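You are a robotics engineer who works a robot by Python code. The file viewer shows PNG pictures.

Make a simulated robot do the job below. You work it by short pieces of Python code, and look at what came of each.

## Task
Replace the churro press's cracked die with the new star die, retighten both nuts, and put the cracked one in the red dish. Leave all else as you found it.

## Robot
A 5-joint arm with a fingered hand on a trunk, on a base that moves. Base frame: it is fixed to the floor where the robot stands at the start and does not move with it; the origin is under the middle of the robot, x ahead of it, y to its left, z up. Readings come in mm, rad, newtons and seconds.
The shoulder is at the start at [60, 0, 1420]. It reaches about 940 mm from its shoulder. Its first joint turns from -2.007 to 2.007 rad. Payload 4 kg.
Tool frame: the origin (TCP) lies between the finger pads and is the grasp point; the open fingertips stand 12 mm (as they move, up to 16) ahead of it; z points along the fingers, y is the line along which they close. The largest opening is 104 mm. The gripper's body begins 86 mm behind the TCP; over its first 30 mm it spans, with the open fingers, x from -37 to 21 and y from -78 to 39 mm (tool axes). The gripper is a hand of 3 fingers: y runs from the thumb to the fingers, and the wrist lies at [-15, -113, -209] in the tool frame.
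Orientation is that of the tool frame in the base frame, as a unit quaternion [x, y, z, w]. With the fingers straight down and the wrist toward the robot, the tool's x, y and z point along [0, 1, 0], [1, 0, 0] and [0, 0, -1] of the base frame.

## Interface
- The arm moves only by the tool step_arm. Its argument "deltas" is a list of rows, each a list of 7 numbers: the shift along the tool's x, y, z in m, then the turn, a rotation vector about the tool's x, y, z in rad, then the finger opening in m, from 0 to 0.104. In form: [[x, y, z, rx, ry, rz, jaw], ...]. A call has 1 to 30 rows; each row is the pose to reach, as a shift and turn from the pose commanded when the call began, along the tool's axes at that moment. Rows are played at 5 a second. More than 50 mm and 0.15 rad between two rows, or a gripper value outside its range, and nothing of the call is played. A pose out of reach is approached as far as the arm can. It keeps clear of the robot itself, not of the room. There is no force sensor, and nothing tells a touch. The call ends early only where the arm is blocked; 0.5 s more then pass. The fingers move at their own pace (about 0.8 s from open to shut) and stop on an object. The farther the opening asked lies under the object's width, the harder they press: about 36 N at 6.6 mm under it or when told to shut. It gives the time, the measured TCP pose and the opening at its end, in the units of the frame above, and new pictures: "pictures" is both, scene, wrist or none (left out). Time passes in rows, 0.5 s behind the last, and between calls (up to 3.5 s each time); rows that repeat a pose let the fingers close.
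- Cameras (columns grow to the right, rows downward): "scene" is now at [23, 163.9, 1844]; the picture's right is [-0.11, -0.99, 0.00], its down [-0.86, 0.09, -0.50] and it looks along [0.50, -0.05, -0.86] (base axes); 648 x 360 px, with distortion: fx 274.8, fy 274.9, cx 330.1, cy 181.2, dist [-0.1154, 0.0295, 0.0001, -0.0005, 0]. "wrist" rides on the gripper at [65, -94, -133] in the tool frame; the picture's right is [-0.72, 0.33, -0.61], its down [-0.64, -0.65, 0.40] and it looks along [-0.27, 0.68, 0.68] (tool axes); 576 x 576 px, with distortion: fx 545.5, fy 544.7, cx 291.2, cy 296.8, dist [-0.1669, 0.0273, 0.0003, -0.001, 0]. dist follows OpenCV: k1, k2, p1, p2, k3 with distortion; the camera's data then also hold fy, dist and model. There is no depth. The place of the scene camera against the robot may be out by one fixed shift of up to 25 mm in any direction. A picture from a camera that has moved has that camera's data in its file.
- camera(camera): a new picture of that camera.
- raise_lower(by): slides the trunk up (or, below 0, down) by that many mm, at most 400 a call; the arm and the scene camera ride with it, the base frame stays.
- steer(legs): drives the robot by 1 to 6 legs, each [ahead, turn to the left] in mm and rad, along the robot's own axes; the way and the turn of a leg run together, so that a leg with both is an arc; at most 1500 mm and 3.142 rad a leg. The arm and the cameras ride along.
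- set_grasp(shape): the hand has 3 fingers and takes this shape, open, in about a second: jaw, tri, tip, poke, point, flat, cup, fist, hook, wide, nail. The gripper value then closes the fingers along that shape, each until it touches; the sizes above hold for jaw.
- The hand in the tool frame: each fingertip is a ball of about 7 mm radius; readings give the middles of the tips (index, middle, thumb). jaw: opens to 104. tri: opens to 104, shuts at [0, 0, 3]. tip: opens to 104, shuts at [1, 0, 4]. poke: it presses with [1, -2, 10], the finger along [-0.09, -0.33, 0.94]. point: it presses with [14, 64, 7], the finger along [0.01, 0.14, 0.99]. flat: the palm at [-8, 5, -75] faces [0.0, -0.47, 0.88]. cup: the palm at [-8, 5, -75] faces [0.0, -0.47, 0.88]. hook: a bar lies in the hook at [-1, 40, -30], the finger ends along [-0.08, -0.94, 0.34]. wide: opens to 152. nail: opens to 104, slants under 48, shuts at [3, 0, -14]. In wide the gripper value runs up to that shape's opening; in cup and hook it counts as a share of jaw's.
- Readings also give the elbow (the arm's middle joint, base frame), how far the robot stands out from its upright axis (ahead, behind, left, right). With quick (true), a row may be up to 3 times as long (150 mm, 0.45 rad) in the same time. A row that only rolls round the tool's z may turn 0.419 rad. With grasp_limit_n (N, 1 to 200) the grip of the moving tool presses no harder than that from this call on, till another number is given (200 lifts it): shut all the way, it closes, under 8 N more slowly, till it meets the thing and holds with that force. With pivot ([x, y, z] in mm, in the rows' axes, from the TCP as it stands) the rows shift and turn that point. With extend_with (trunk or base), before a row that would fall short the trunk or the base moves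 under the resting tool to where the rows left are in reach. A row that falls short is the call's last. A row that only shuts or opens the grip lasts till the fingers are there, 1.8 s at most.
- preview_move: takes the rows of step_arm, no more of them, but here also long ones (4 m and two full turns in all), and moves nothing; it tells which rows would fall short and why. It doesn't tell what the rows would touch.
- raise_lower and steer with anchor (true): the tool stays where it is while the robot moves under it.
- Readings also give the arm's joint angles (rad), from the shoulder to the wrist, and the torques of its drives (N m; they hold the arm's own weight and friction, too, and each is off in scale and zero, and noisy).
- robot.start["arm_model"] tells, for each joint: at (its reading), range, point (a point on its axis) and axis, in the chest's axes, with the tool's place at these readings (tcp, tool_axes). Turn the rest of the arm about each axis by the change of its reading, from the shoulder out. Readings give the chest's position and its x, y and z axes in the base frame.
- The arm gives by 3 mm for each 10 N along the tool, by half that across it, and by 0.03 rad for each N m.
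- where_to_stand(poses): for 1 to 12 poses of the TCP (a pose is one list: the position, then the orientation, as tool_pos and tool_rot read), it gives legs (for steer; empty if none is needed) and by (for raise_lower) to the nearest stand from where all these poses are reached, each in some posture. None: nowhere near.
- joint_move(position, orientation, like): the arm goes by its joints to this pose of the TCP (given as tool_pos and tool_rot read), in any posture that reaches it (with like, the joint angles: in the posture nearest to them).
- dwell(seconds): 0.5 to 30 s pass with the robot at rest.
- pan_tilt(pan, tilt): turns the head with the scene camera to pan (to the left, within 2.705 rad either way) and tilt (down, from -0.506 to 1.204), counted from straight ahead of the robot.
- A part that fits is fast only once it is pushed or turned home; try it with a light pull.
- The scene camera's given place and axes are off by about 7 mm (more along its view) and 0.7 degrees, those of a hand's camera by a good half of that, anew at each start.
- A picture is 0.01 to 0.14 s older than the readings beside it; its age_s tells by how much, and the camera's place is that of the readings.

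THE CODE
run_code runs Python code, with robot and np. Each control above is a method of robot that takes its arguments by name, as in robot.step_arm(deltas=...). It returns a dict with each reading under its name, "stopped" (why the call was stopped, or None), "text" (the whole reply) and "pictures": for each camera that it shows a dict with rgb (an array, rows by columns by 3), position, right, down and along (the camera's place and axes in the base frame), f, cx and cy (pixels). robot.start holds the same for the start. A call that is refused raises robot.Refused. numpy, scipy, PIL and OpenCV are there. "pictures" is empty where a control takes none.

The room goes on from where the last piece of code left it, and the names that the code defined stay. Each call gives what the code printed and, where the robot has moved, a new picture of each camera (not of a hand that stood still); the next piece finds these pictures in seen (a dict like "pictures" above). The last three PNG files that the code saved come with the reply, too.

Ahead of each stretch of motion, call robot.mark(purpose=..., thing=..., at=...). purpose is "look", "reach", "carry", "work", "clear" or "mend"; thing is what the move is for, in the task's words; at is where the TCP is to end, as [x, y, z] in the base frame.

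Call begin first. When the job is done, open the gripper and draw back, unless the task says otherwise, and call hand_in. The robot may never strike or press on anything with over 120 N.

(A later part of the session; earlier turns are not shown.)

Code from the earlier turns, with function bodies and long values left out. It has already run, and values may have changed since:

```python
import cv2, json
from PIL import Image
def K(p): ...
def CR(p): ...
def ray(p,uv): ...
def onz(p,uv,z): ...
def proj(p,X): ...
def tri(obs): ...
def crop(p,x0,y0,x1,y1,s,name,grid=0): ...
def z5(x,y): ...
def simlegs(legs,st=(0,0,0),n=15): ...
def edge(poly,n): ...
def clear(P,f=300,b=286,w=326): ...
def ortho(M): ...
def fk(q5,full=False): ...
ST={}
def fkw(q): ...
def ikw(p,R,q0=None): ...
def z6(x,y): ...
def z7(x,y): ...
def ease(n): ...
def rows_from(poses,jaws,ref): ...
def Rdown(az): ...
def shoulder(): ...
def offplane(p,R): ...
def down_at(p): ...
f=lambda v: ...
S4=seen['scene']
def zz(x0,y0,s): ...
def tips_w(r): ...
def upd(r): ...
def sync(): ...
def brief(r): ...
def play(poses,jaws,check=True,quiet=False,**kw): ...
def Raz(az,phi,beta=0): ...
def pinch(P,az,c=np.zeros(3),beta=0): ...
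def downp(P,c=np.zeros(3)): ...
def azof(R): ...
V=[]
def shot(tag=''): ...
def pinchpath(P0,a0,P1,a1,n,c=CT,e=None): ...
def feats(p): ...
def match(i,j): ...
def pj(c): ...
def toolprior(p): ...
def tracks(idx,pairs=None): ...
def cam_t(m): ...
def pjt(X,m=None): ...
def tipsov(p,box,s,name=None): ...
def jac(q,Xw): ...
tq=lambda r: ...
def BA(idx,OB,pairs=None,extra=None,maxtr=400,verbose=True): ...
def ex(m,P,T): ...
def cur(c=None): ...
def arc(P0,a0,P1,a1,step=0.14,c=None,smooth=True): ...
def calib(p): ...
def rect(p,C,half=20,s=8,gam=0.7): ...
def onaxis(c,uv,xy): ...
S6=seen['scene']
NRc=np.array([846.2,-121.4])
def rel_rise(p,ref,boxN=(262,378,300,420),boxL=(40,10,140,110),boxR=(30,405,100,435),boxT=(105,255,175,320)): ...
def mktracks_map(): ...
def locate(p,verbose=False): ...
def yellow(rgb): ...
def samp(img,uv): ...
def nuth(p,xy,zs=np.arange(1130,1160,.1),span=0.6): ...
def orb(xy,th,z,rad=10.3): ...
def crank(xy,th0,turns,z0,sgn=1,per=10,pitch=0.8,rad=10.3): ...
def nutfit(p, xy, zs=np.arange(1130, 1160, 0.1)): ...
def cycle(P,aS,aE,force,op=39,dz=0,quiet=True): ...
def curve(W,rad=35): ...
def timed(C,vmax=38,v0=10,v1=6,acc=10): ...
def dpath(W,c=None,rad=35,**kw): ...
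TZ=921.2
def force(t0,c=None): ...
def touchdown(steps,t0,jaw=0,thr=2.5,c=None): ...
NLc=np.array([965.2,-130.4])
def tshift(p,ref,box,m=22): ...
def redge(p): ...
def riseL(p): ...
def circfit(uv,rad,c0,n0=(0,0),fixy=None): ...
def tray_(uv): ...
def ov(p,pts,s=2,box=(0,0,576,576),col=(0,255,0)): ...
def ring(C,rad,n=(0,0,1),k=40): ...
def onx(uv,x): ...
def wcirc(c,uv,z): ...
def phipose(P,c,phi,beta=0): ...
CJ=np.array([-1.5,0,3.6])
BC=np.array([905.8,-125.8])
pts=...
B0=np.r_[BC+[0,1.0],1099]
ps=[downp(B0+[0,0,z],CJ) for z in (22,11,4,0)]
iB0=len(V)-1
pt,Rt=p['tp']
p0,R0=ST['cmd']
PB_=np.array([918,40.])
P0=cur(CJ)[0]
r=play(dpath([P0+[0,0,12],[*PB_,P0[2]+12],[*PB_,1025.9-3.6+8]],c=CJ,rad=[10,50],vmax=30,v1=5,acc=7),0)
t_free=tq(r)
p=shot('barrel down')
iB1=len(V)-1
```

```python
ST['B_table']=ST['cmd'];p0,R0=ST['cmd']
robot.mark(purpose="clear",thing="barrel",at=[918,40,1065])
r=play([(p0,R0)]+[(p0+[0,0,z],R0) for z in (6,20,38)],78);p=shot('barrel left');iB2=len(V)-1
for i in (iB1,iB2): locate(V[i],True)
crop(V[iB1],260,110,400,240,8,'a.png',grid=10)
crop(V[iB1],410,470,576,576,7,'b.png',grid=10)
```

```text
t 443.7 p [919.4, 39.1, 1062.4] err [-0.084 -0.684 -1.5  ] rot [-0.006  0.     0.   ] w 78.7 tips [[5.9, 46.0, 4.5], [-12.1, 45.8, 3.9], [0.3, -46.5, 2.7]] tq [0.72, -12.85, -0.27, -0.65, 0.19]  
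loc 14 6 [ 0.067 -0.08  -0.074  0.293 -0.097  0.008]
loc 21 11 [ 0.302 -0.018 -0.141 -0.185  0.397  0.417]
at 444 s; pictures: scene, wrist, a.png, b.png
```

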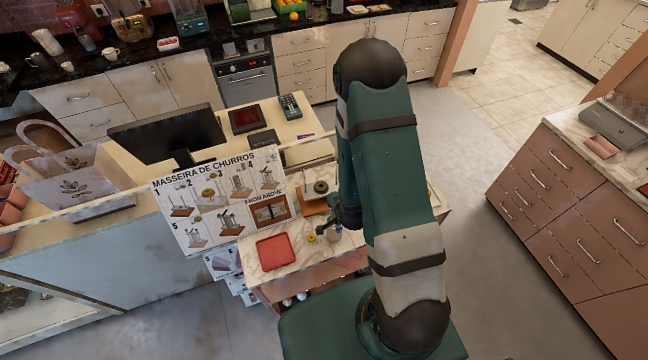

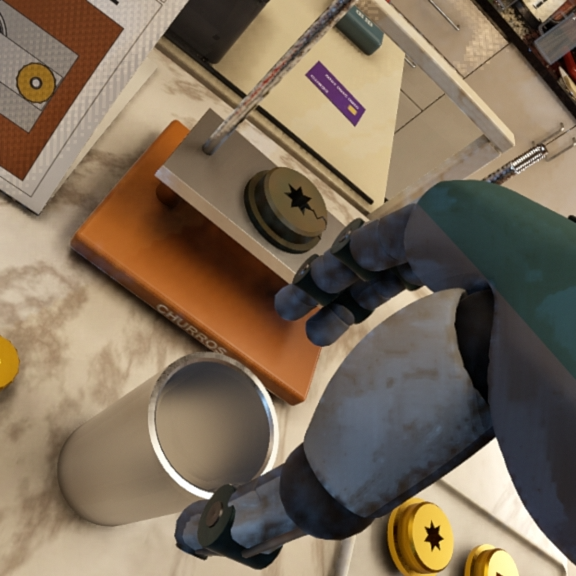

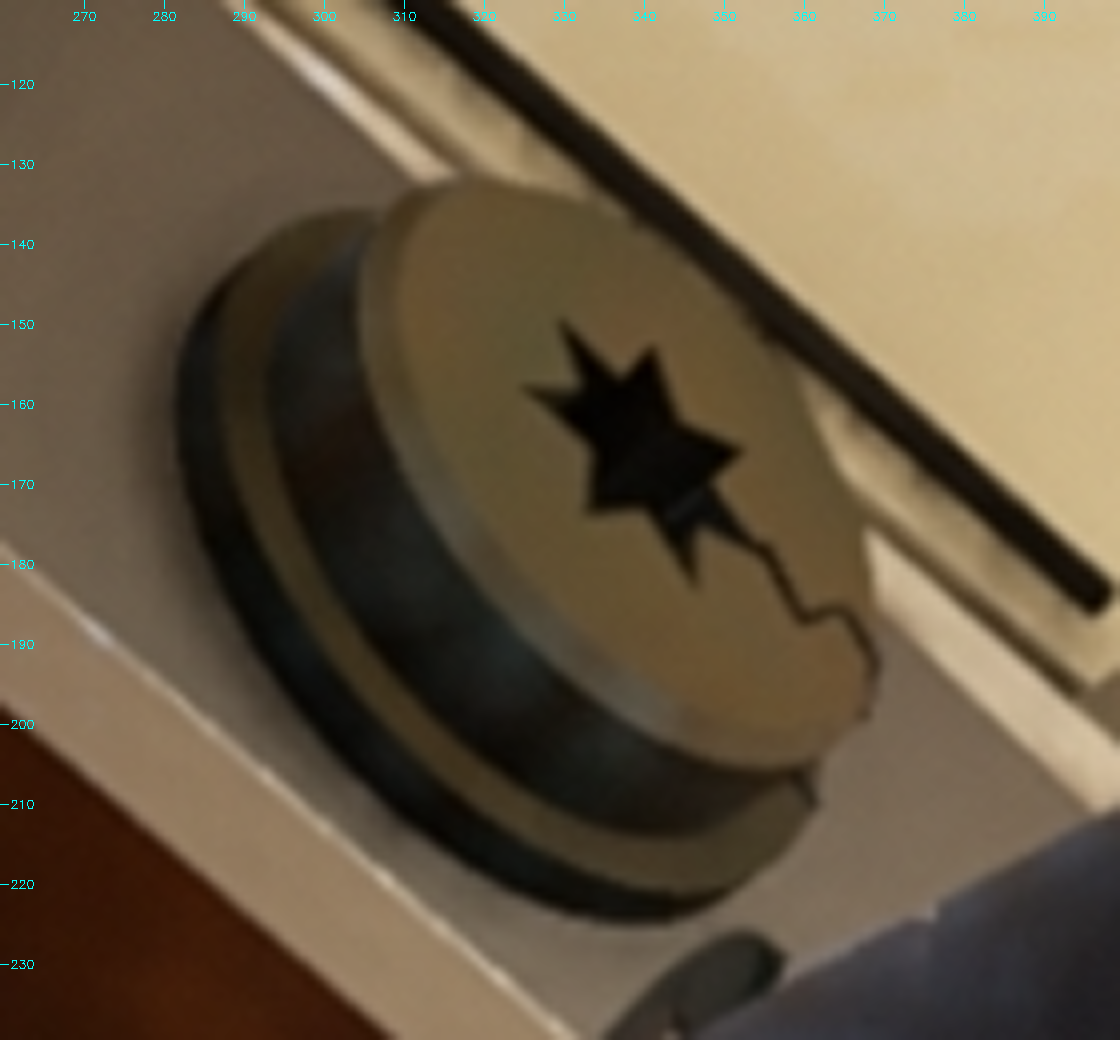

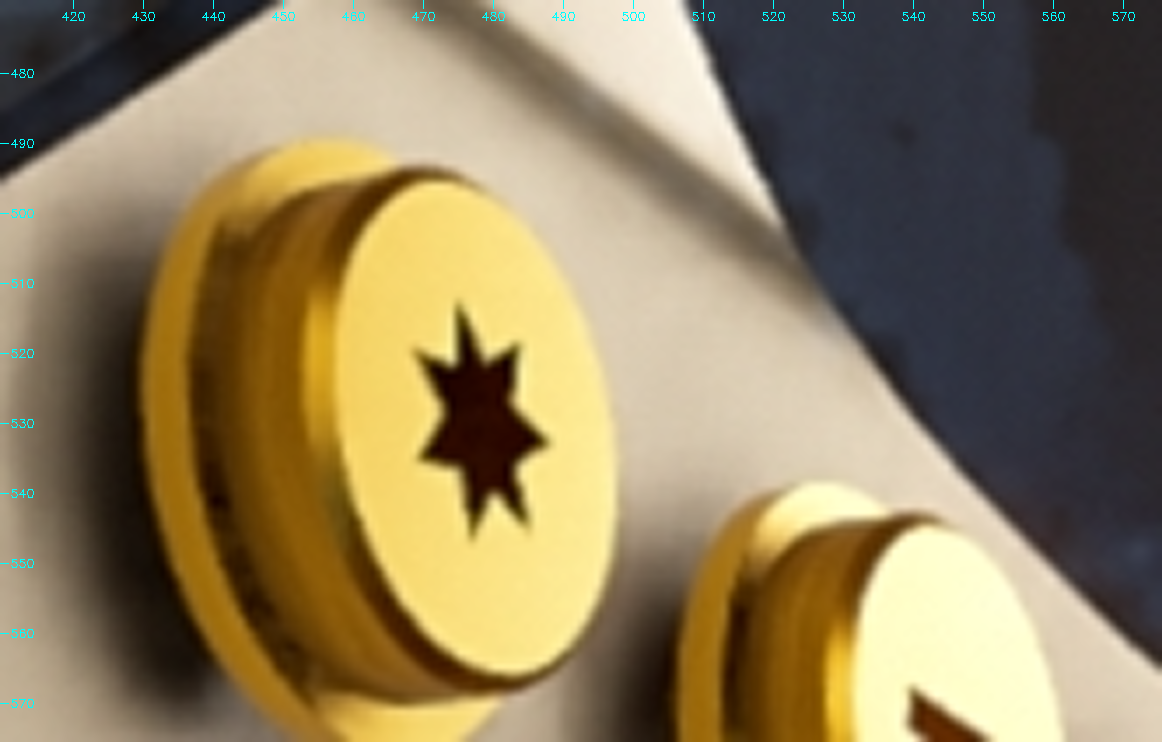

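```python
c=V[iB1]['c'];a=zz(260,110,8);b=zz(410,470,7)
print('old top',onaxis(c,a(635,450),BC),tri([(c,a(635,450)),(V[iB2]['c'],(298,198))]))
zt=onaxis(c,a(635,450),BC)[0]
print('top flat',wcirc(c,[a(*u) for u in [(450,190),(398,300),(430,430),(520,570),(640,690),(760,738),(860,690),(872,570),(810,400),(720,280),(600,205)]],zt))
for z in (zt-1,zt-2,zt-3): print(z,'chamfer',wcirc(c,[a(*u) for u in [(400,200),(358,300),(390,440),(480,590),(610,712),(760,770),(830,752)]],z))
for z in (zt-13,zt-15,zt-17): print(z,'flange top',wcirc(c,[a(*u) for u in [(340,210),(250,258),(215,380),(260,560),(380,730),(540,850),(690,893),(790,850),(815,800)]],z))
for z in (zt-18,zt-20,zt-22): print(z,'flange bot',wcirc(c,[a(*u) for u in [(178,400),(200,540),(290,710),(420,845),(560,915),(660,922)]],z))
print('new',tri([(c,b(480,420)),(V[iB2]['c'],(433.5,537.5)),(V[0]['c'],(248,553))]))
iL=[i for i,q in enumerate(V) if q['tag']=='nutL down'][0];iL2=iL+1
print('dish corner',tri([(calib(V[iL]),(262,165)),(calib(V[iL2]),(164,203))]))
for u in [(255.5,242),(286,231.5),(295,260),(263,272)]: print(onz(S4,u,936))
print('nutL scene',onz(seen['scene'],(311.3,237.8),937),'nutR',onz(S6,(302,169),1135))
for u in [(262,165),(5,235),(195,0)]: print(onz(calib(V[iL]),u,932))
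```

```text
old top (np.float64(1007.2569458323375), array([ 0.664, -0.243])) (array([ 903.682, -133.297, 1002.665]), [0.1, 0.1])
top flat (array([ 905.362, -127.372,   23.295]), np.float64(1.2203218278919827))
1006.2569458323375 chamfer (array([ 905.985, -125.254,   24.555]), np.float64(0.1210539867789393))
1005.2569458323375 chamfer (array([ 905.404, -126.829,   24.708]), np.float64(0.12180900734046674))
1004.2569458323375 chamfer (array([ 904.824, -128.404,   24.861]), np.float64(0.12256402785200393))
994.2569458323375 flange top (array([ 905.243, -127.836,   29.175]), np.float64(0.4170060389129411))
992.2569458323375 flange top (array([ 904.154, -130.796,   29.514]), np.float64(0.4218456036808753))
990.2569458323375 flange top (array([ 903.065, -133.757,   29.853]), np.float64(0.4266851683842141))
989.2569458323375 flange bot (array([ 905.262, -126.692,   27.994]), np.float64(0.2204464476660135))
987.2569458323375 flange bot (array([ 904.204, -129.556,   28.31 ]), np.float64(0.22293270379798713))
985.2569458323375 flange bot (array([ 903.146, -132.42 ,   28.625]), np.float64(0.22541895993128236))
new (array([698.571,  -0.881, 951.292]), [0.6, 0.9, 0.3])
dish corner (array([1076.182,  -24.851,  934.456]), [0.6, 0.6])
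[1211.756  -38.077  936.   ]
[1097.172  -38.782  936.   ]
[1098.588   75.873  936.   ]
[1212.629   77.887  936.   ]
nutL scene [1019.643   18.51   937.   ] nutR [ 987.289 -138.442 1135.   ]
[1077.288  -28.244  932.   ]
[1076.246   83.844  932.   ]
[1150.39   -30.831  932.   ]
at 444 s; pictures: none, as the robot has not moved
```

```python
robot.mark(purpose="reach",thing="cracked die",at=[905.8,-125.8,1008])
r=play(dpath([[906,-120,1066],[*BC,1030]],c=CJ,rad=30,v0=15,vmax=34),70);p=shot('old above');locate(p,True);iD0=len(V)-1
def diepts(xy,zt): return np.vstack([ring([*xy,zt],22.8),ring([*xy,zt-2],24.8),ring([*xy,zt-12],29),ring([*xy,zt-17],29)])
pts=np.vstack([diepts(BC,1008.5)]+[ring(np.r_[c_,1136.8],3) for c_ in (NRc,NLc)])
Image.fromarray(ov(p,pts,s=4,box=(110,300,360,560))).save('a.png')
```

```text
t 445.8 p [906.8, -126.8, 1031.8] err [-0.489 -0.817 -1.8  ] rot [ 0.002 -0.002 -0.002] w 69.3 tips [[6.3, 42.4, 3.4], [-11.1, 41.1, 4.2], [0.8, -43.4, 2.5]] tq [0.89, -17.84, -2.67, -0.74, 0.17]  
loc 21 9 [ 0.302 -0.269  0.07   0.251  0.285  0.154]
at 446 s; pictures: scene, wrist, a.png
```

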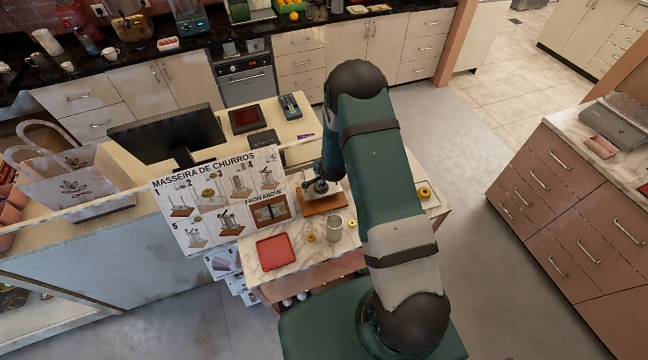

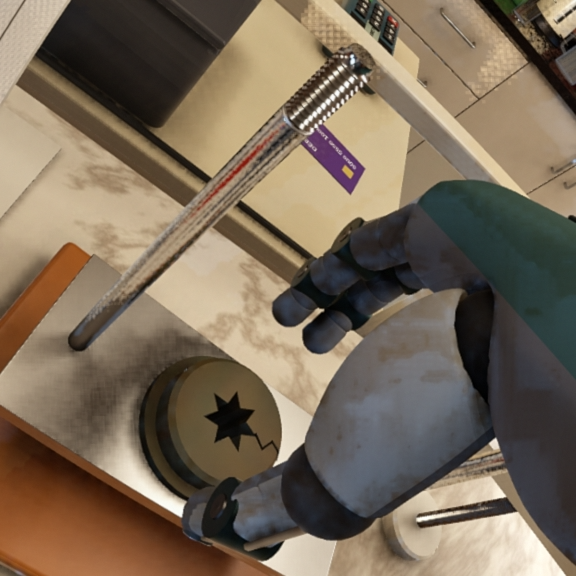

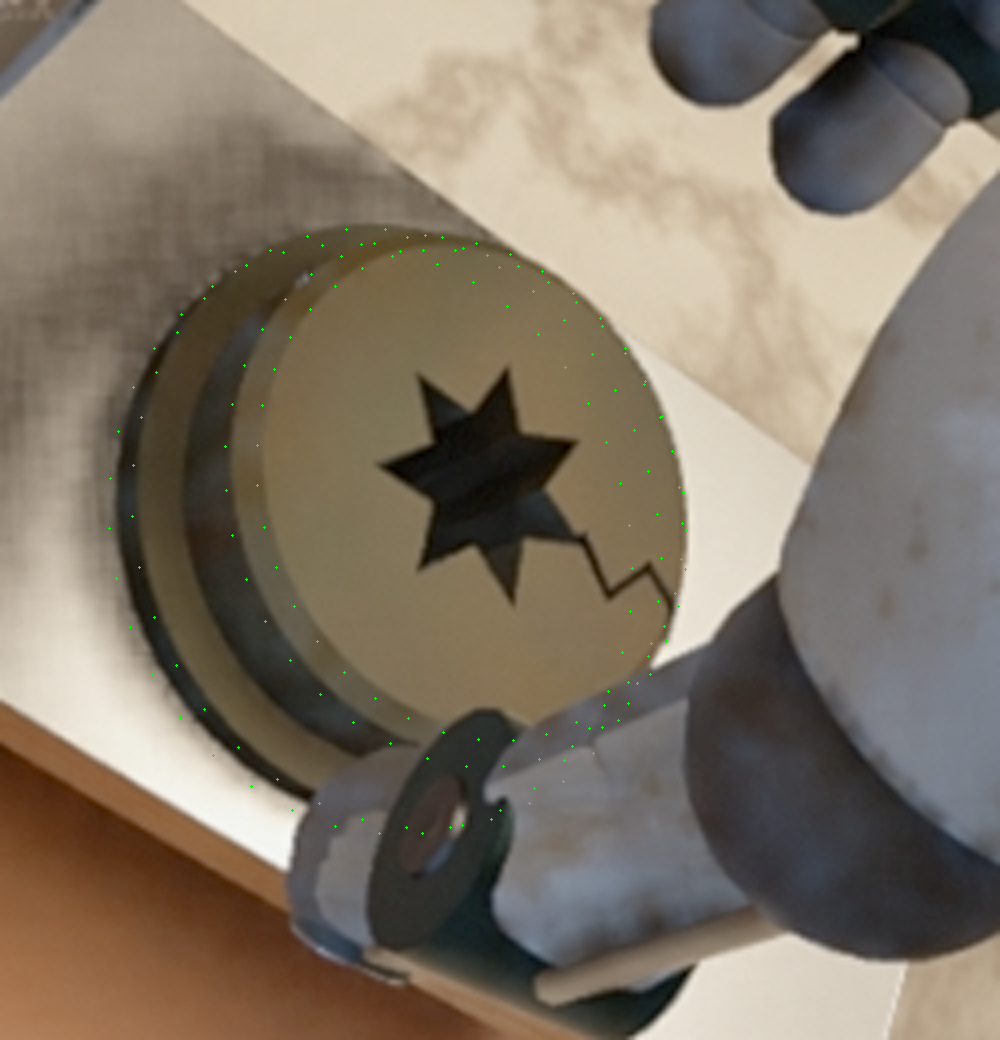

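```python
D0=np.r_[BC+[0.2,0.5],1006.0]
ps=[downp(D0+[0,0,z],CJ) for z in (13,5,0)]
r=play(ps+[ps[-1]],[68]*3+[0],grasp_limit_n=15);t_free=tq(r);p=shot('old closed');locate(p,True);iD1=len(V)-1
pt,Rt=p['tp'];print(Rt.T@(np.r_[BC,1009]-pt));ST['D_seat']=ST['cmd']
robot.mark(purpose="carry",thing="cracked die",at=[905.8,-125.8,1045])
p0,R0=ST['cmd']
r=play([(p0+[0,0,z],R0) for z in (2.5,6,11,18,27,36)],0);print(force(t_free));p=shot('old lift');locate(p,True);iD2=len(V)-1
Image.fromarray(np.hstack([V[-2]['rgb'],V[-1]['rgb']])).save('a.png')
```

```text
t 448.3 p [908.8, -126.6, 1009.3] err [ 1.311 -1.118 -0.3  ] rot [-0.    -0.002 -0.   ] w 42.4 tips [[5.9, 27.5, 4.2], [-11.2, 28.5, 4.4], [-0.1, -30.7, 3.3]] tq [1.0, -17.19, -2.48, -0.62, 0.17]  
loc 7 3 [-0.265 -0.052  0.108 -0.137  0.167 -0.115]
[-1.868  0.145 -0.427]
t 450.0 p [909.1, -125.3, 1044.3] err [ 1.611  0.182 -1.3  ] rot [ 0.002 -0.004 -0.   ] w 40.9 tips [[5.9, 27.5, 4.2], [-11.6, 26.7, 3.6], [0.1, -31.5, 3.2]] tq [0.71, -18.39, -4.02, -0.91, 0.21]  
[-0.384  1.407 -1.009]
loc 30 15 [-0.067 -0.747  0.439 -0.087  0.6    0.388]
at 450 s; pictures: scene, wrist, a.png
```

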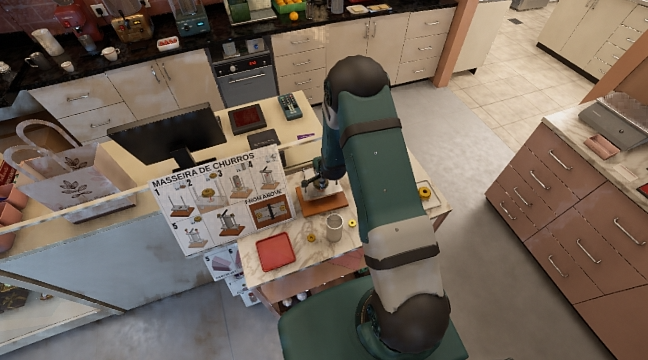

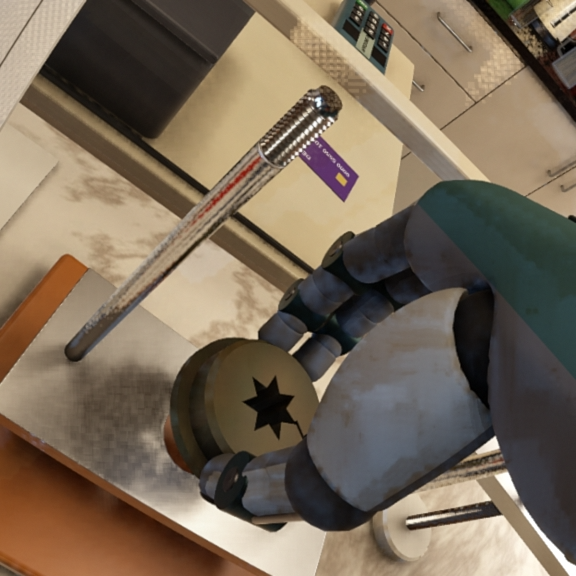

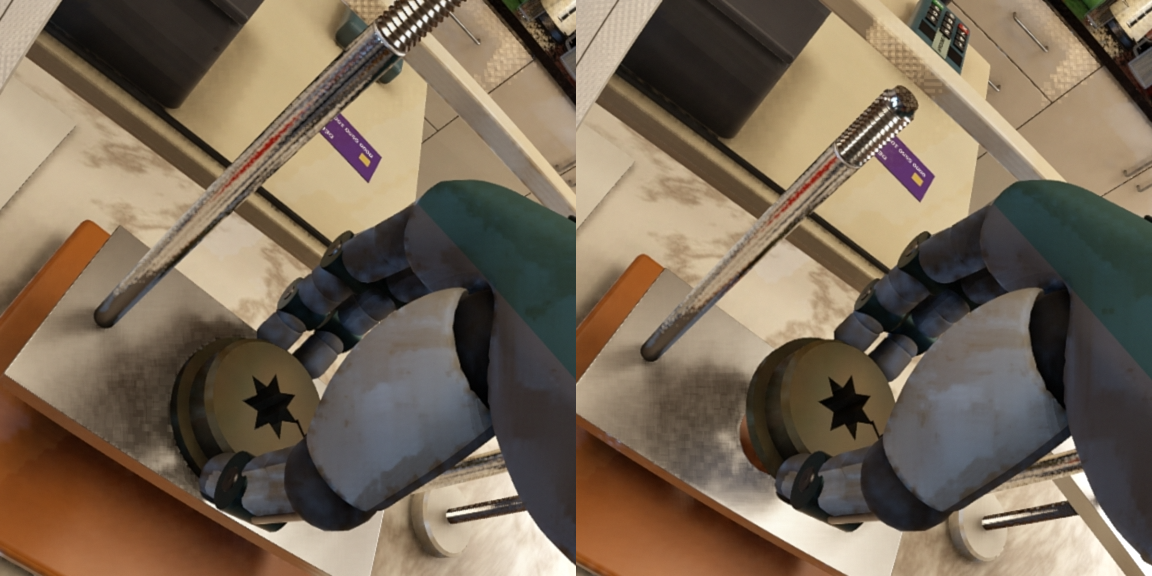

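```python
DI=np.array([1133,32.])
robot.mark(purpose="carry",thing="cracked die",at=[1133,32,952])
r=play(dpath([[915,-10,1095],[1040,25,1085],[*DI,1020],[*DI,952-3.6+9]],c=CJ,rad=[45,50,35],vmax=34,v1=5,acc=8),0);t_free=tq(r);p=shot('old over dish')
```

```text
t 453.3 p [1135.2, 31.6, 958.7] err [ 0.826 -1.001 -2.3  ] rot [ 0.    -0.002 -0.002] w 40.6 tips [[5.9, 27.5, 4.2], [-11.4, 25.6, 3.3], [1.3, -30.6, 3.3]] tq [0.88, -16.67, -0.19, -1.08, 0.22]
at 453 s; pictures: scene, wrist
```

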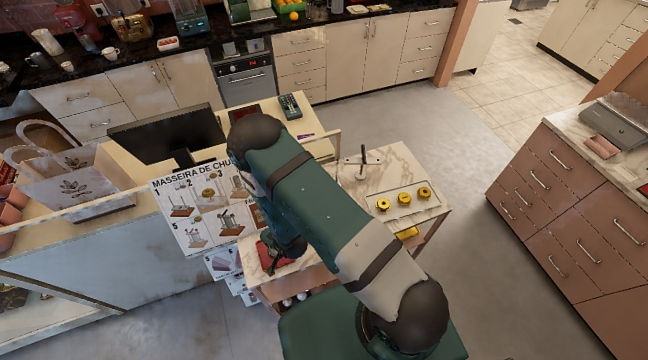

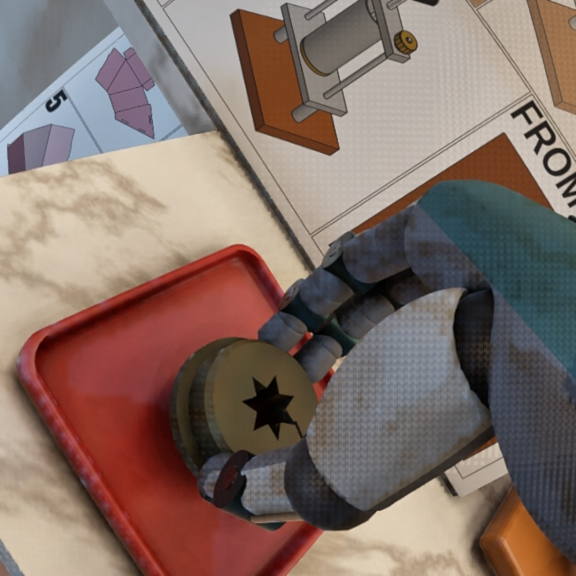

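```python
ok=touchdown([5,2,2,2,2,2],t_free,thr=3.5,c=CJ)
if ok:
    p0,R0=ST['cmd']
    robot.mark(purpose="clear",thing="cracked die",at=[1133,32,1000])
    r=play([(p0,R0)]+[(p0+[0,0,z],R0) for z in (6,20,42)],68);p=shot('old left')
```

```text
cmd z 956.0 meas 954.9 F [-0.533 -0.501 -0.473] w 40.6
cmd z 954.0 meas 952.4 F [ 0.573 -0.497  0.778] w 40.6
cmd z 952.0 meas 952.0 F [0.11  0.445 5.123] w 40.6
t 456.8 p [1133.9, 32.9, 992.4] err [-0.474  0.299 -1.6  ] rot [ 0.    -0.002 -0.002] w 68.8 tips [[6.0, 40.5, 4.2], [-9.9, 41.9, 4.8], [0.5, -43.0, 3.2]] tq [0.4, -15.86, 0.17, -0.61, 0.23]
at 457 s; pictures: scene, wrist
```

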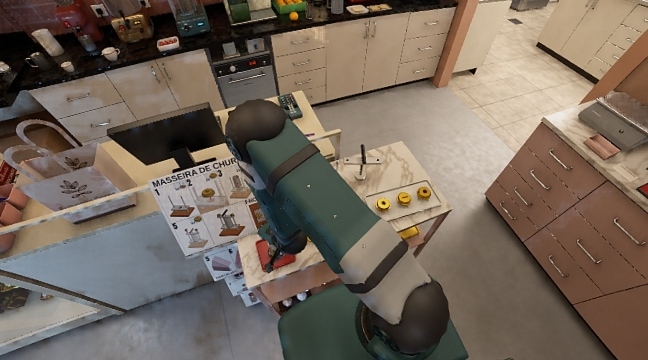

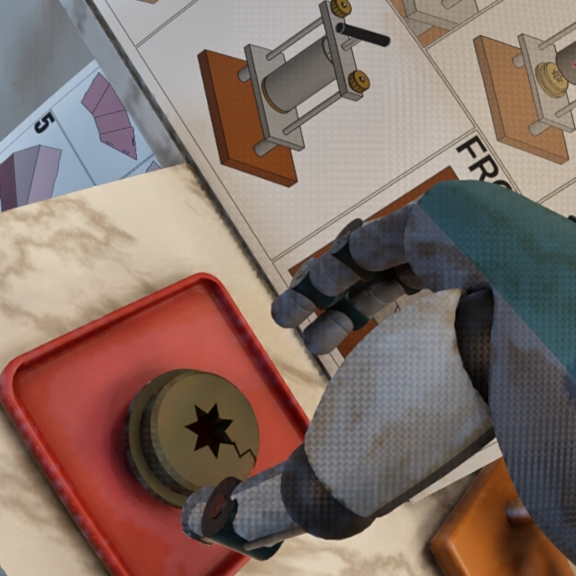

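```python
SD=np.array([698.6,-0.9])
robot.mark(purpose="reach",thing="new star die",at=[698.6,-0.9,980])
r=play(dpath([[1070,32,1085],[760,10,1085],[*SD,1020],[*SD,976]],c=CJ,rad=[50,50,25],vmax=42,v0=20,v1=8),70);p=shot('new above');iN0=len(V)-1;locate(p,True)
Image.fromarray(ov(p,diepts(SD,951.3),s=4,box=(110,300,360,560))).save('a.png')
```

```text
t 460.3 p [699.6, -3.5, 980.2] err [-0.238 -1.754  0.6  ] rot [ 0.004 -0.001  0.001] w 69.6 tips [[6.2, 41.2, 4.3], [-9.9, 41.9, 4.8], [-0.4, -42.3, 3.2]] tq [0.59, -16.72, -1.68, -0.75, 0.18]  
loc 18 9 [ 0.839 -1.375  0.453 -0.394  0.253  0.545]
at 460 s; pictures: scene, wrist, a.png
```

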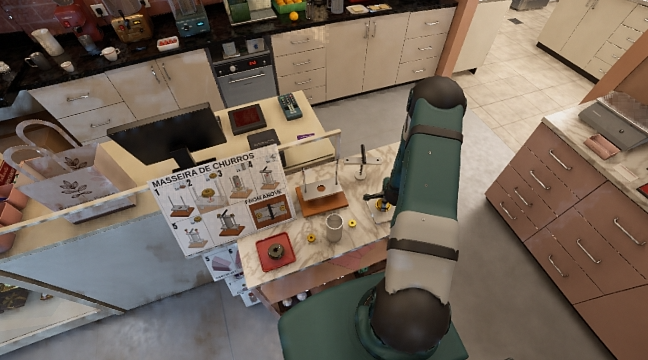

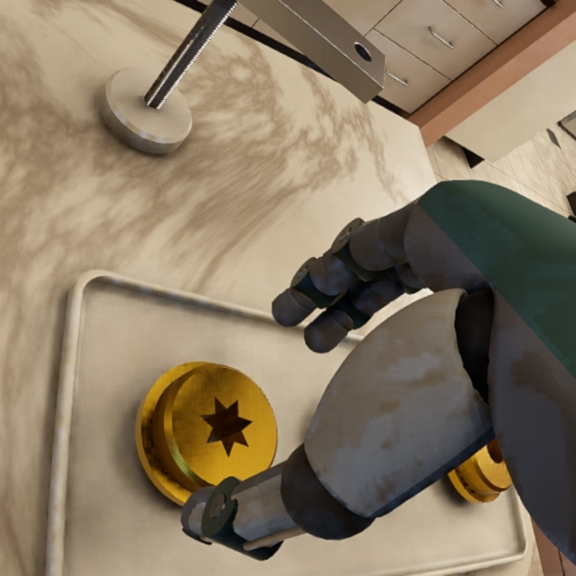

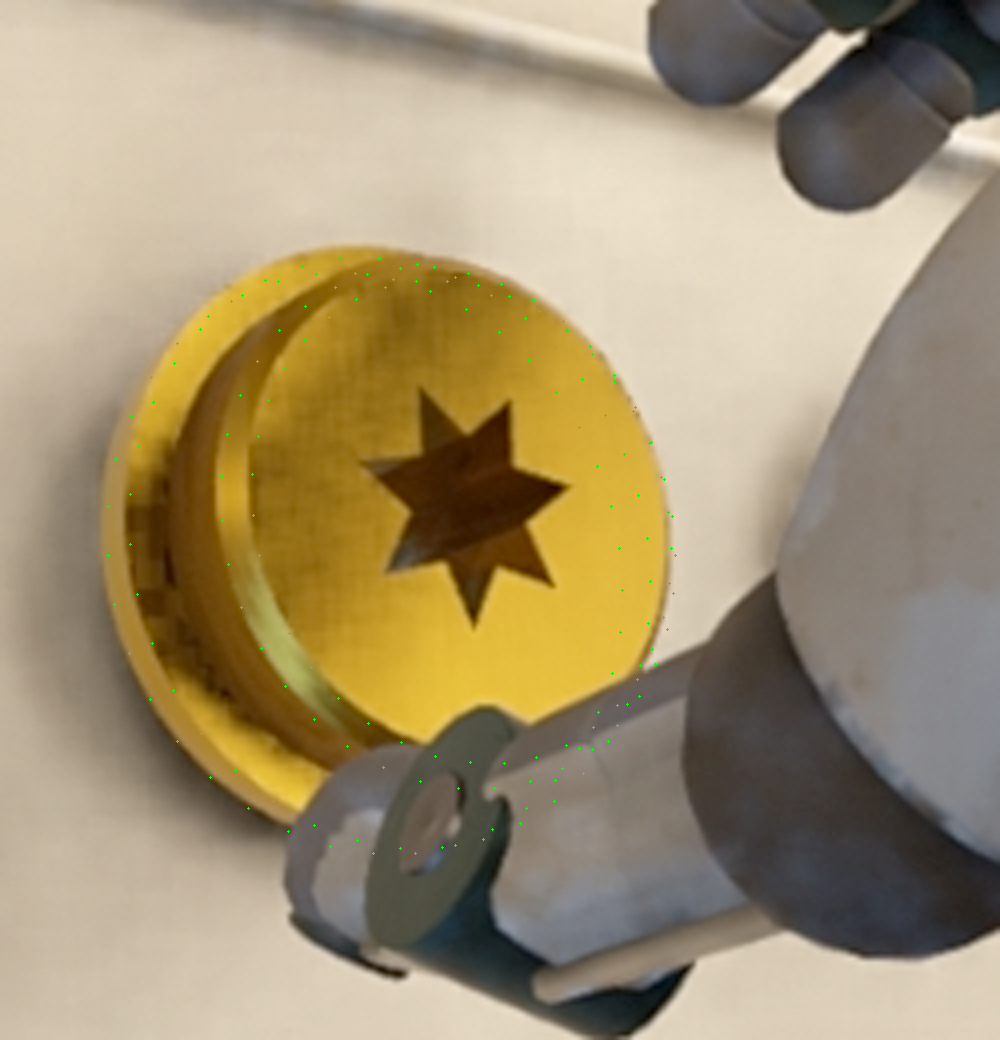

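```python
N0=np.array([699.0,-0.4,948.2])
robot.mark(purpose="reach",thing="new star die",at=[699,-1,952])
ps=[downp(N0+[0,0,z],CJ) for z in (16,6,0)]
r=play(ps+[ps[-1]],[68]*3+[0],grasp_limit_n=15);p=shot('new closed');iN1=len(V)-1
robot.mark(purpose="carry",thing="new star die",at=[905.8,-125.8,1032])
r=play(dpath([[699,-0.4,1040],[790,-15,1085],[900,-25,1085],[*BC,1065],[*BC,1034]],c=CJ,rad=[45,30,45,20],vmax=36,v0=6,v1=6,acc=8),0);t_free=tq(r);p=shot('new over plate');iN2=len(V)-1;locate(p,True)
Image.fromarray(np.hstack([cv2.resize(V[i]['rgb'][300:540,130:360],None,fx=2.5,fy=2.5,interpolation=cv2.INTER_CUBIC) for i in (iD1,iN1,iN2)])).save('a.png')
```

```text
t 462.8 p [701.1, -1.5, 951.1] err [ 0.861 -0.254 -0.7  ] rot [ 0.002 -0.001  0.001] w 42.7 tips [[7.1, 27.5, 3.3], [-11.0, 28.2, 3.7], [-0.4, -31.0, 3.0]] tq [0.8, -16.08, -0.42, -0.41, 0.17]  
t 466.2 p [907.5, -129.4, 1037.4] err [ 0.211 -3.417 -0.2  ] rot [-0.002  0.     0.   ] w 41.3 tips [[7.1, 27.5, 3.3], [-12.7, 28.2, 4.4], [0.5, -31.2, 3.1]] tq [0.89, -19.1, -3.46, -1.04, 0.23]  
loc 28 15 [-0.498  0.429  0.236  0.355  0.536  0.432]
at 466 s; pictures: scene, wrist, a.png
```

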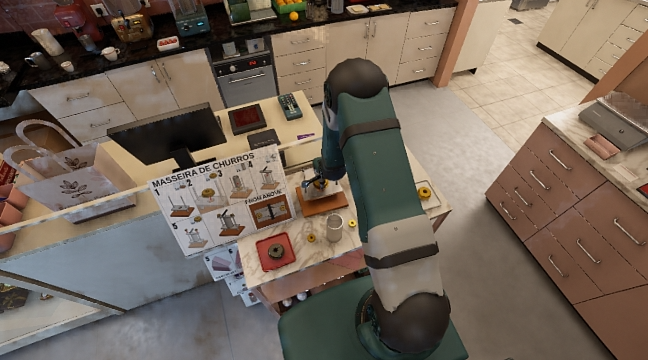

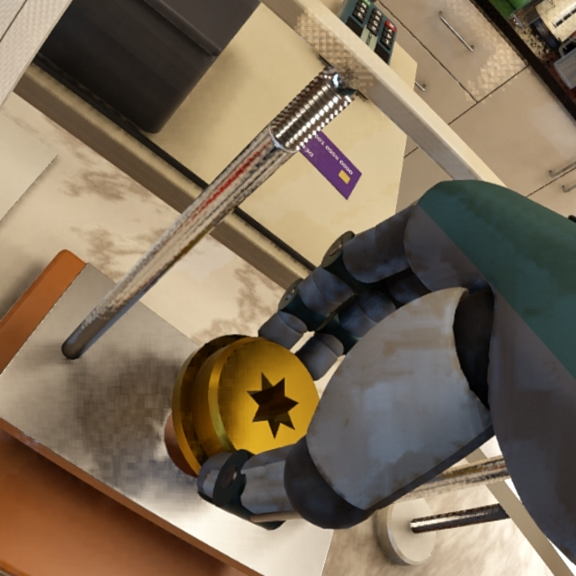

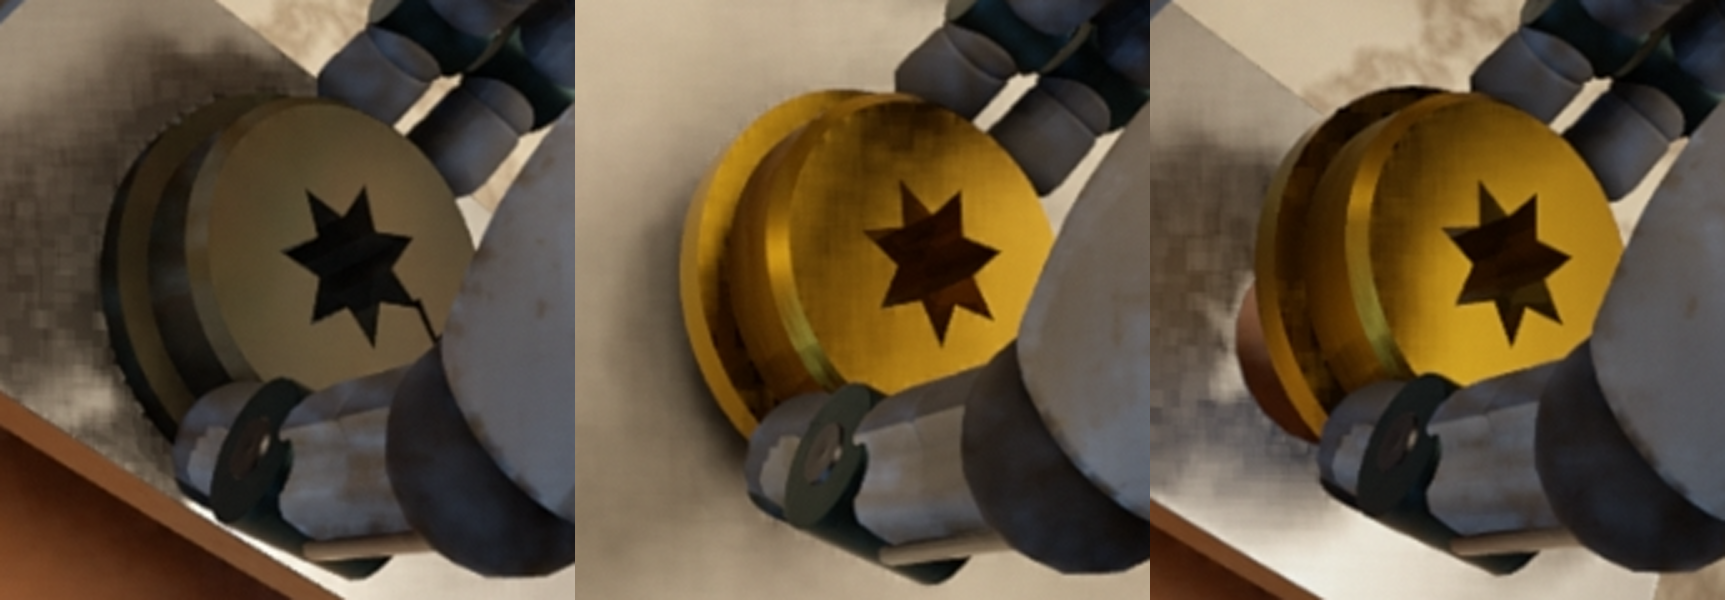

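```python
CD=np.array([-1.9,0.2,-1.5])   # top centre of the new die in the tool frame
def where(p,c): pt,Rt=p['tp'];return pt+Rt@c
print(where(V[iN2],CD))
r=play([downp([905.9,-124.0,z],CD) for z in (1030,1023.5)],0);t_free=tq(r);p=shot('new entry');locate(p,True);print(where(p,CD),ST['p']+ST['R']@CD)
print('rod base',tshift(p,V[iD1],(85,290,135,335),m=30))
c0=V[iD1]['c'];Xr=onz(c0,(104.5,317.5),993.5);print(Xr,proj(p['c'],Xr)-[104.5,317.5])
```

```text
[ 904.946 -129.526 1038.222]
t 467.0 p [906.9, -124.0, 1021.0] err [-0.91   0.032 -1.   ] rot [-0.004  0.    -0.   ] w 40.9 tips [[7.1, 27.5, 3.3], [-12.7, 28.2, 4.4], [0.5, -30.7, 3.3]] tq [0.92, -19.17, -3.56, -1.05, 0.22]  
loc 14 3 [-0.535 -0.276  0.146 -0.044 -0.329  0.183]
[ 905.272 -125.79  1022.277] [ 904.99  -123.961 1022.5  ]
rod base [-10.55   9.65]
[ 965.305 -128.637  993.5  ] [[-13.857  12.192]]
at 467 s; pictures: scene, wrist
```

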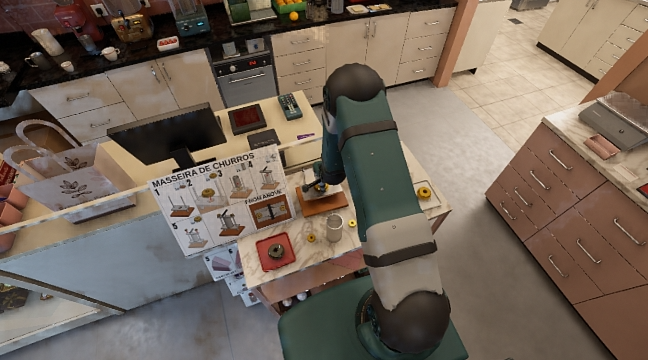

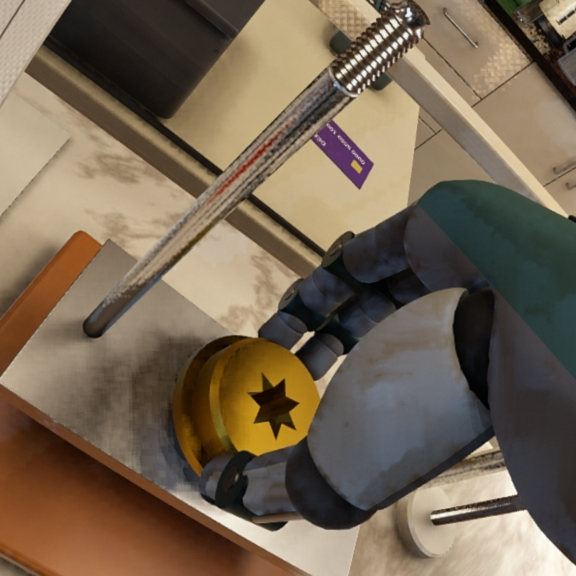

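```python
M0=ST['m'].copy()
def relBA(idx,anchor=None,OBx={}):
    def e_(m,P,T):
        o=[(m-M0)/0.01]
        if anchor is not None:
            for i,(pa,Ra) in anchor.items(): o.append((T[i][0]-pa)/0.15)
        return np.concatenate(o)
    import io,contextlib
    with contextlib.redirect_stdout(io.StringIO()): P=BA(idx,OBx,extra=e_,maxtr=500)
    ST['m']=M0.copy();print('tracks',[sum(i in t for t in ST['T']) for i in idx]);return P
iN3=len(V)-1
relBA([iB0,iB0+1,iD0,iD1,iD2,iN2,iN3])
for i in (iB0,iD0,iD1,iD2,iN2,iN3): print(V[i]['tag'],V[i]['tp'][0],V[i]['r']['tool_pos'],where(V[i],np.array([-1.9,0.2,-.4])))
```

```text
tracks [254, 234, 312, 225, 330, 325, 256]
barrel closed [ 906.811 -125.914 1101.986] [906.5, -124.5, 1103.0] [ 904.901 -125.878 1102.388]
old above [ 906.895 -126.655 1032.257] [906.8, -126.8, 1031.8] [ 904.985 -126.619 1032.656]
old closed [ 907.956 -126.077 1008.427] [908.8, -126.6, 1009.3] [ 906.046 -126.041 1008.826]
old lift [ 908.733 -125.615 1043.289] [909.1, -125.3, 1044.3] [ 906.822 -125.579 1043.684]
new over plate [ 906.907 -128.987 1036.322] [907.5, -129.4, 1037.4] [ 904.997 -128.955 1036.724]
new entry [ 907.934 -125.09  1020.648] [906.9, -124.0, 1021.0] [ 906.024 -125.058 1021.049]
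at 467 s; pictures: none, as the robot has not moved
```

```python
robot.mark(purpose="carry",thing="new star die",at=[907.8,-126,1007])
p0,R0=ST['cmd']
r=play([(p0+[0,-0.8,-z],R0) for z in (2.5,5,8)],0);print(force(t_free,CJ))
touchdown([4,2,2,1.5],t_free,thr=4,c=CJ);p=shot('new seated');iN4=len(V)-1
Image.fromarray(np.hstack([V[iD1]['rgb'],p['rgb']])).save('a.png')
```

```text
t 468.0 p [906.9, -126.9, 1013.2] err [-0.91  -2.068 -0.8  ] rot [-0.002  0.    -0.   ] w 40.9 tips [[7.1, 27.5, 3.3], [-12.7, 28.2, 4.4], [-1.4, -31.1, 3.0]] tq [0.73, -19.12, -3.51, -0.94, 0.25]  
[-0.484 -0.371 -0.136]
cmd z 1010.0 meas 1009.7 F [0.287 0.148 1.728] w 40.9
cmd z 1008.0 meas 1009.0 F [0.973 0.051 2.995] w 40.9
cmd z 1006.0 meas 1007.4 F [1.387 0.422 6.641] w 41.0
at 469 s; pictures: scene, wrist, a.png
```

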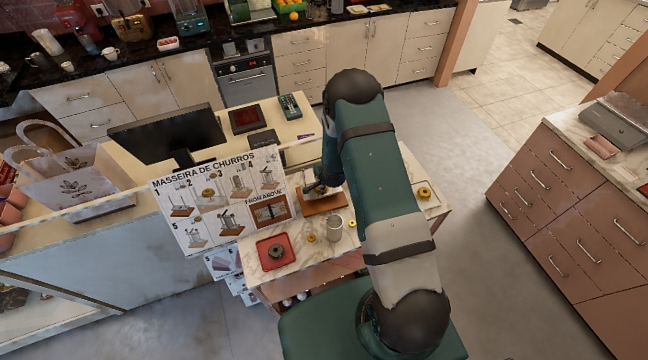

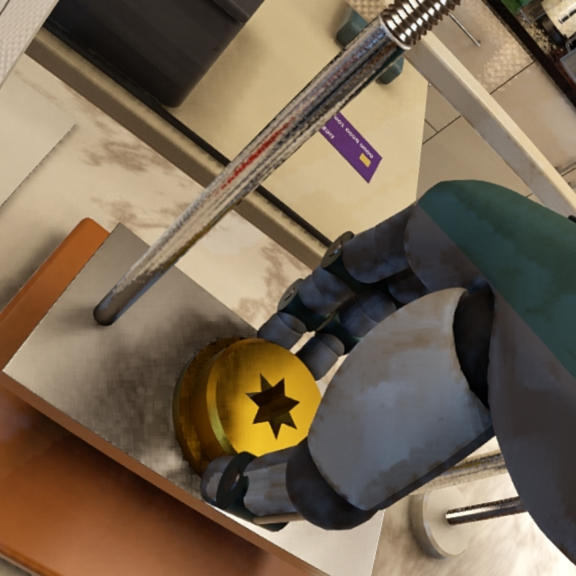

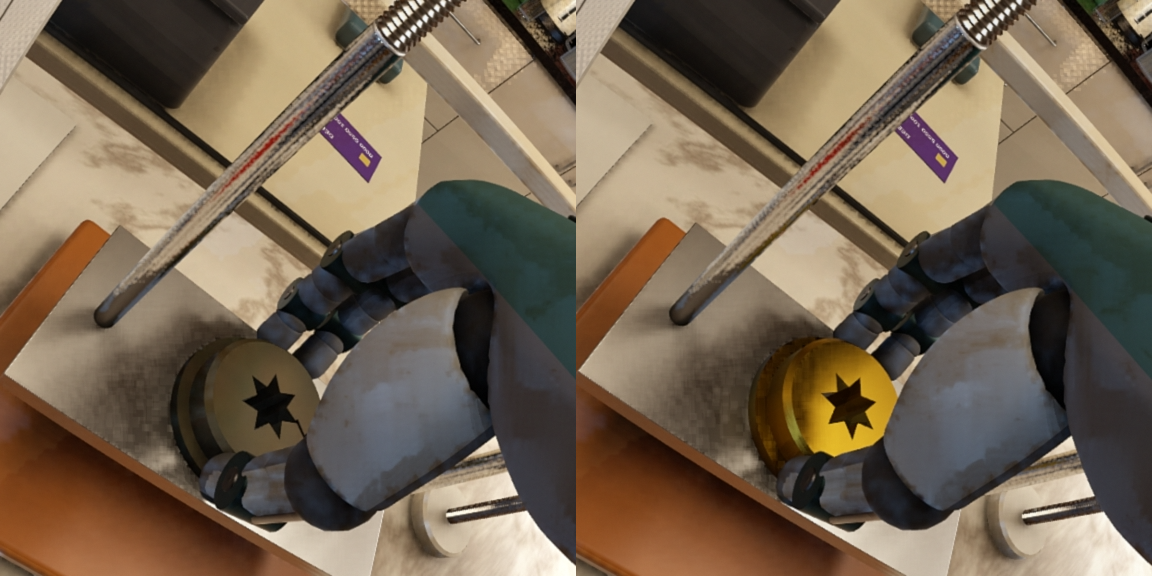

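```python
robot.mark(purpose="work",thing="new star die",at=[907.8,-126,1006])
touchdown([1.8],t_free,c=CJ)
robot.mark(purpose="clear",thing="new star die",at=[907.3,-126,1033])
p0,R0=ST['cmd']
r=play([(p0+[0,0,2.5],R0)]*2+[(p0+[0,0,z],R0) for z in (9,19,28)],[0,68,68,70,70]);p=shot('new left');iN5=len(V)-1
relBA([iB0,iD0,iD1,iD2,iN3,iN4,iN5])
ims=[rect(V[i],[*BC,1009],half=42,s=8) for i in (iD0,iN5)]
for im in ims: cv2.circle(im,(336,336),int(22.8*8),(0,255,0),1);cv2.drawMarker(im,(336,336),(0,255,0),0,20)
Image.fromarray(np.hstack(ims)).save('a.png')
```

```text
cmd z 1004.2 meas 1007.2 F [ 0.793 -0.171  9.601] w 41.0
t 472.2 p [909.3, -124.8, 1031.5] err [ 1.49   0.032 -0.7  ] rot [-0.002 -0.002 -0.   ] w 71.9 tips [[6.2, 41.5, 3.9], [-11.1, 42.1, 4.0], [0.6, -42.7, 3.8]] tq [0.74, -17.39, -2.94, -0.6, 0.18]  
tracks [226, 327, 260, 322, 310, 253, 321]
at 472 s; pictures: scene, wrist, a.png
```

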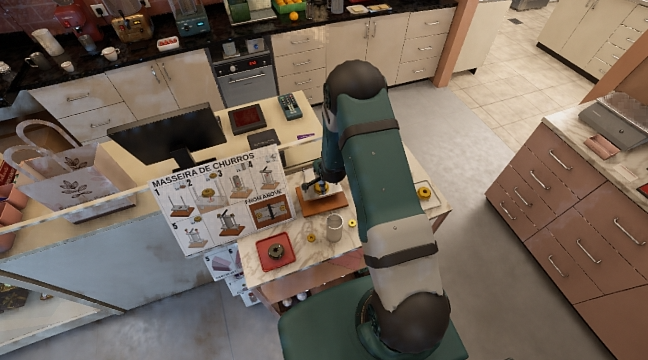

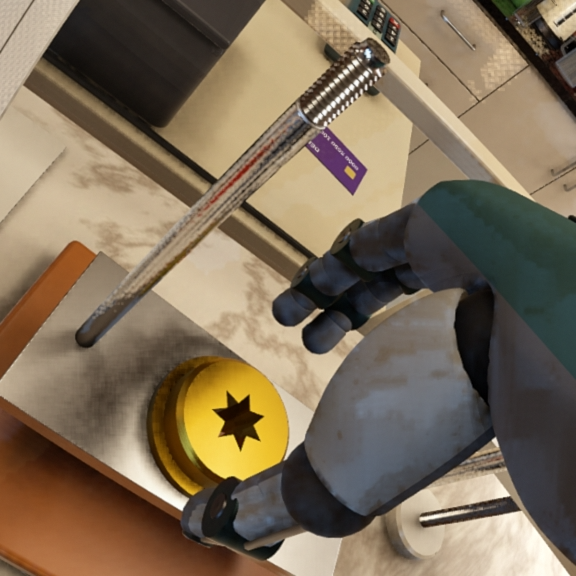

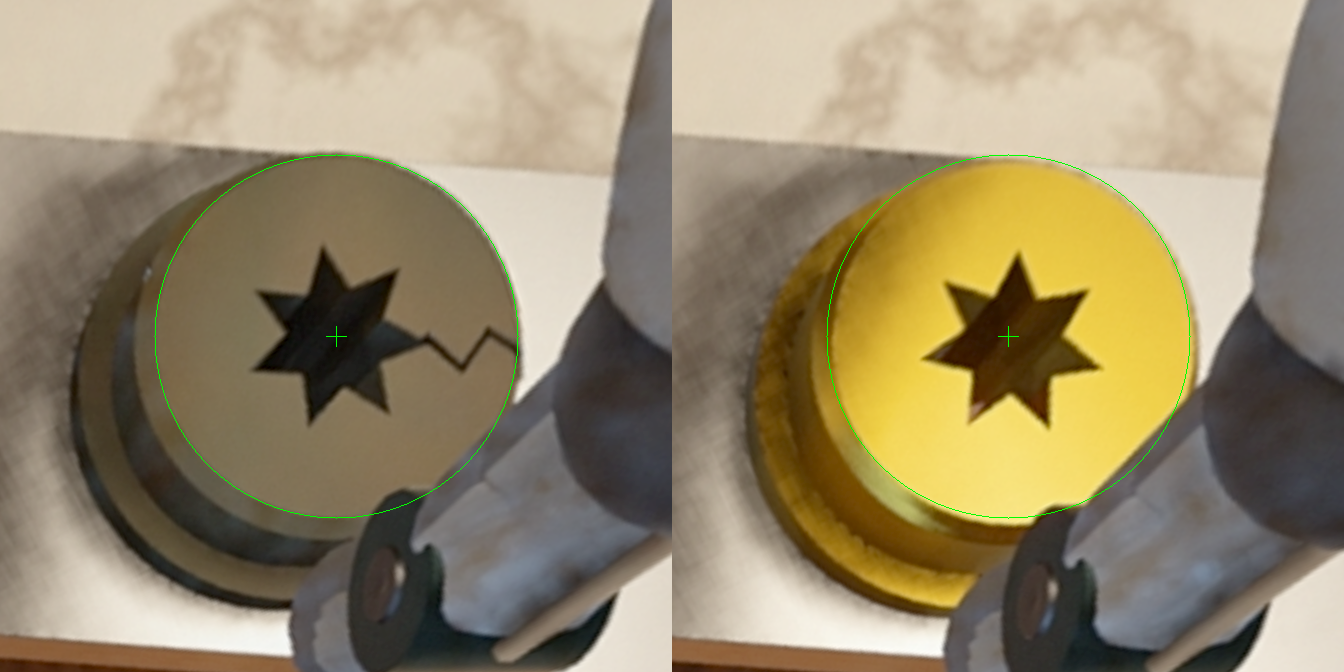

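```python
DC=np.array([905.3,-125.2])
robot.mark(purpose="reach",thing="barrel",at=[919,40,1050])
r=play(dpath([[907,-100,1070],[918.5,39.5,1070],[918.5,39.5,1048]],c=CJ,rad=[25,22],vmax=36,v0=12,v1=8),78);p=shot('barrel above2');iB3=len(V)-1
relBA([iB1,iB2,iB3])
pts=np.vstack([ring([918.8,39.5,TZ+110],29),ring([918.8,39.5,TZ+110],26),ring([918.8,39.5,TZ],29)])
Image.fromarray(ov(p,pts,s=3,box=(30,290,360,560))).save('a.png')
print(V[iB1]['tp'][0],p['tp'][0])
```

```text
t 474.3 p [920.2, 39.7, 1052.1] err [0.215 0.414 0.5  ] rot [0.002 0.002 0.001] w 79.8 tips [[5.7, 46.3, 4.7], [-11.3, 45.7, 3.9], [0.0, -46.9, 2.8]] tq [0.65, -12.78, 0.0, -0.75, 0.2]  
tracks [466, 351, 382]
[ 919.736   39.681 1025.217] [ 919.966   39.666 1050.699]
at 474 s; pictures: scene, wrist, a.png
```

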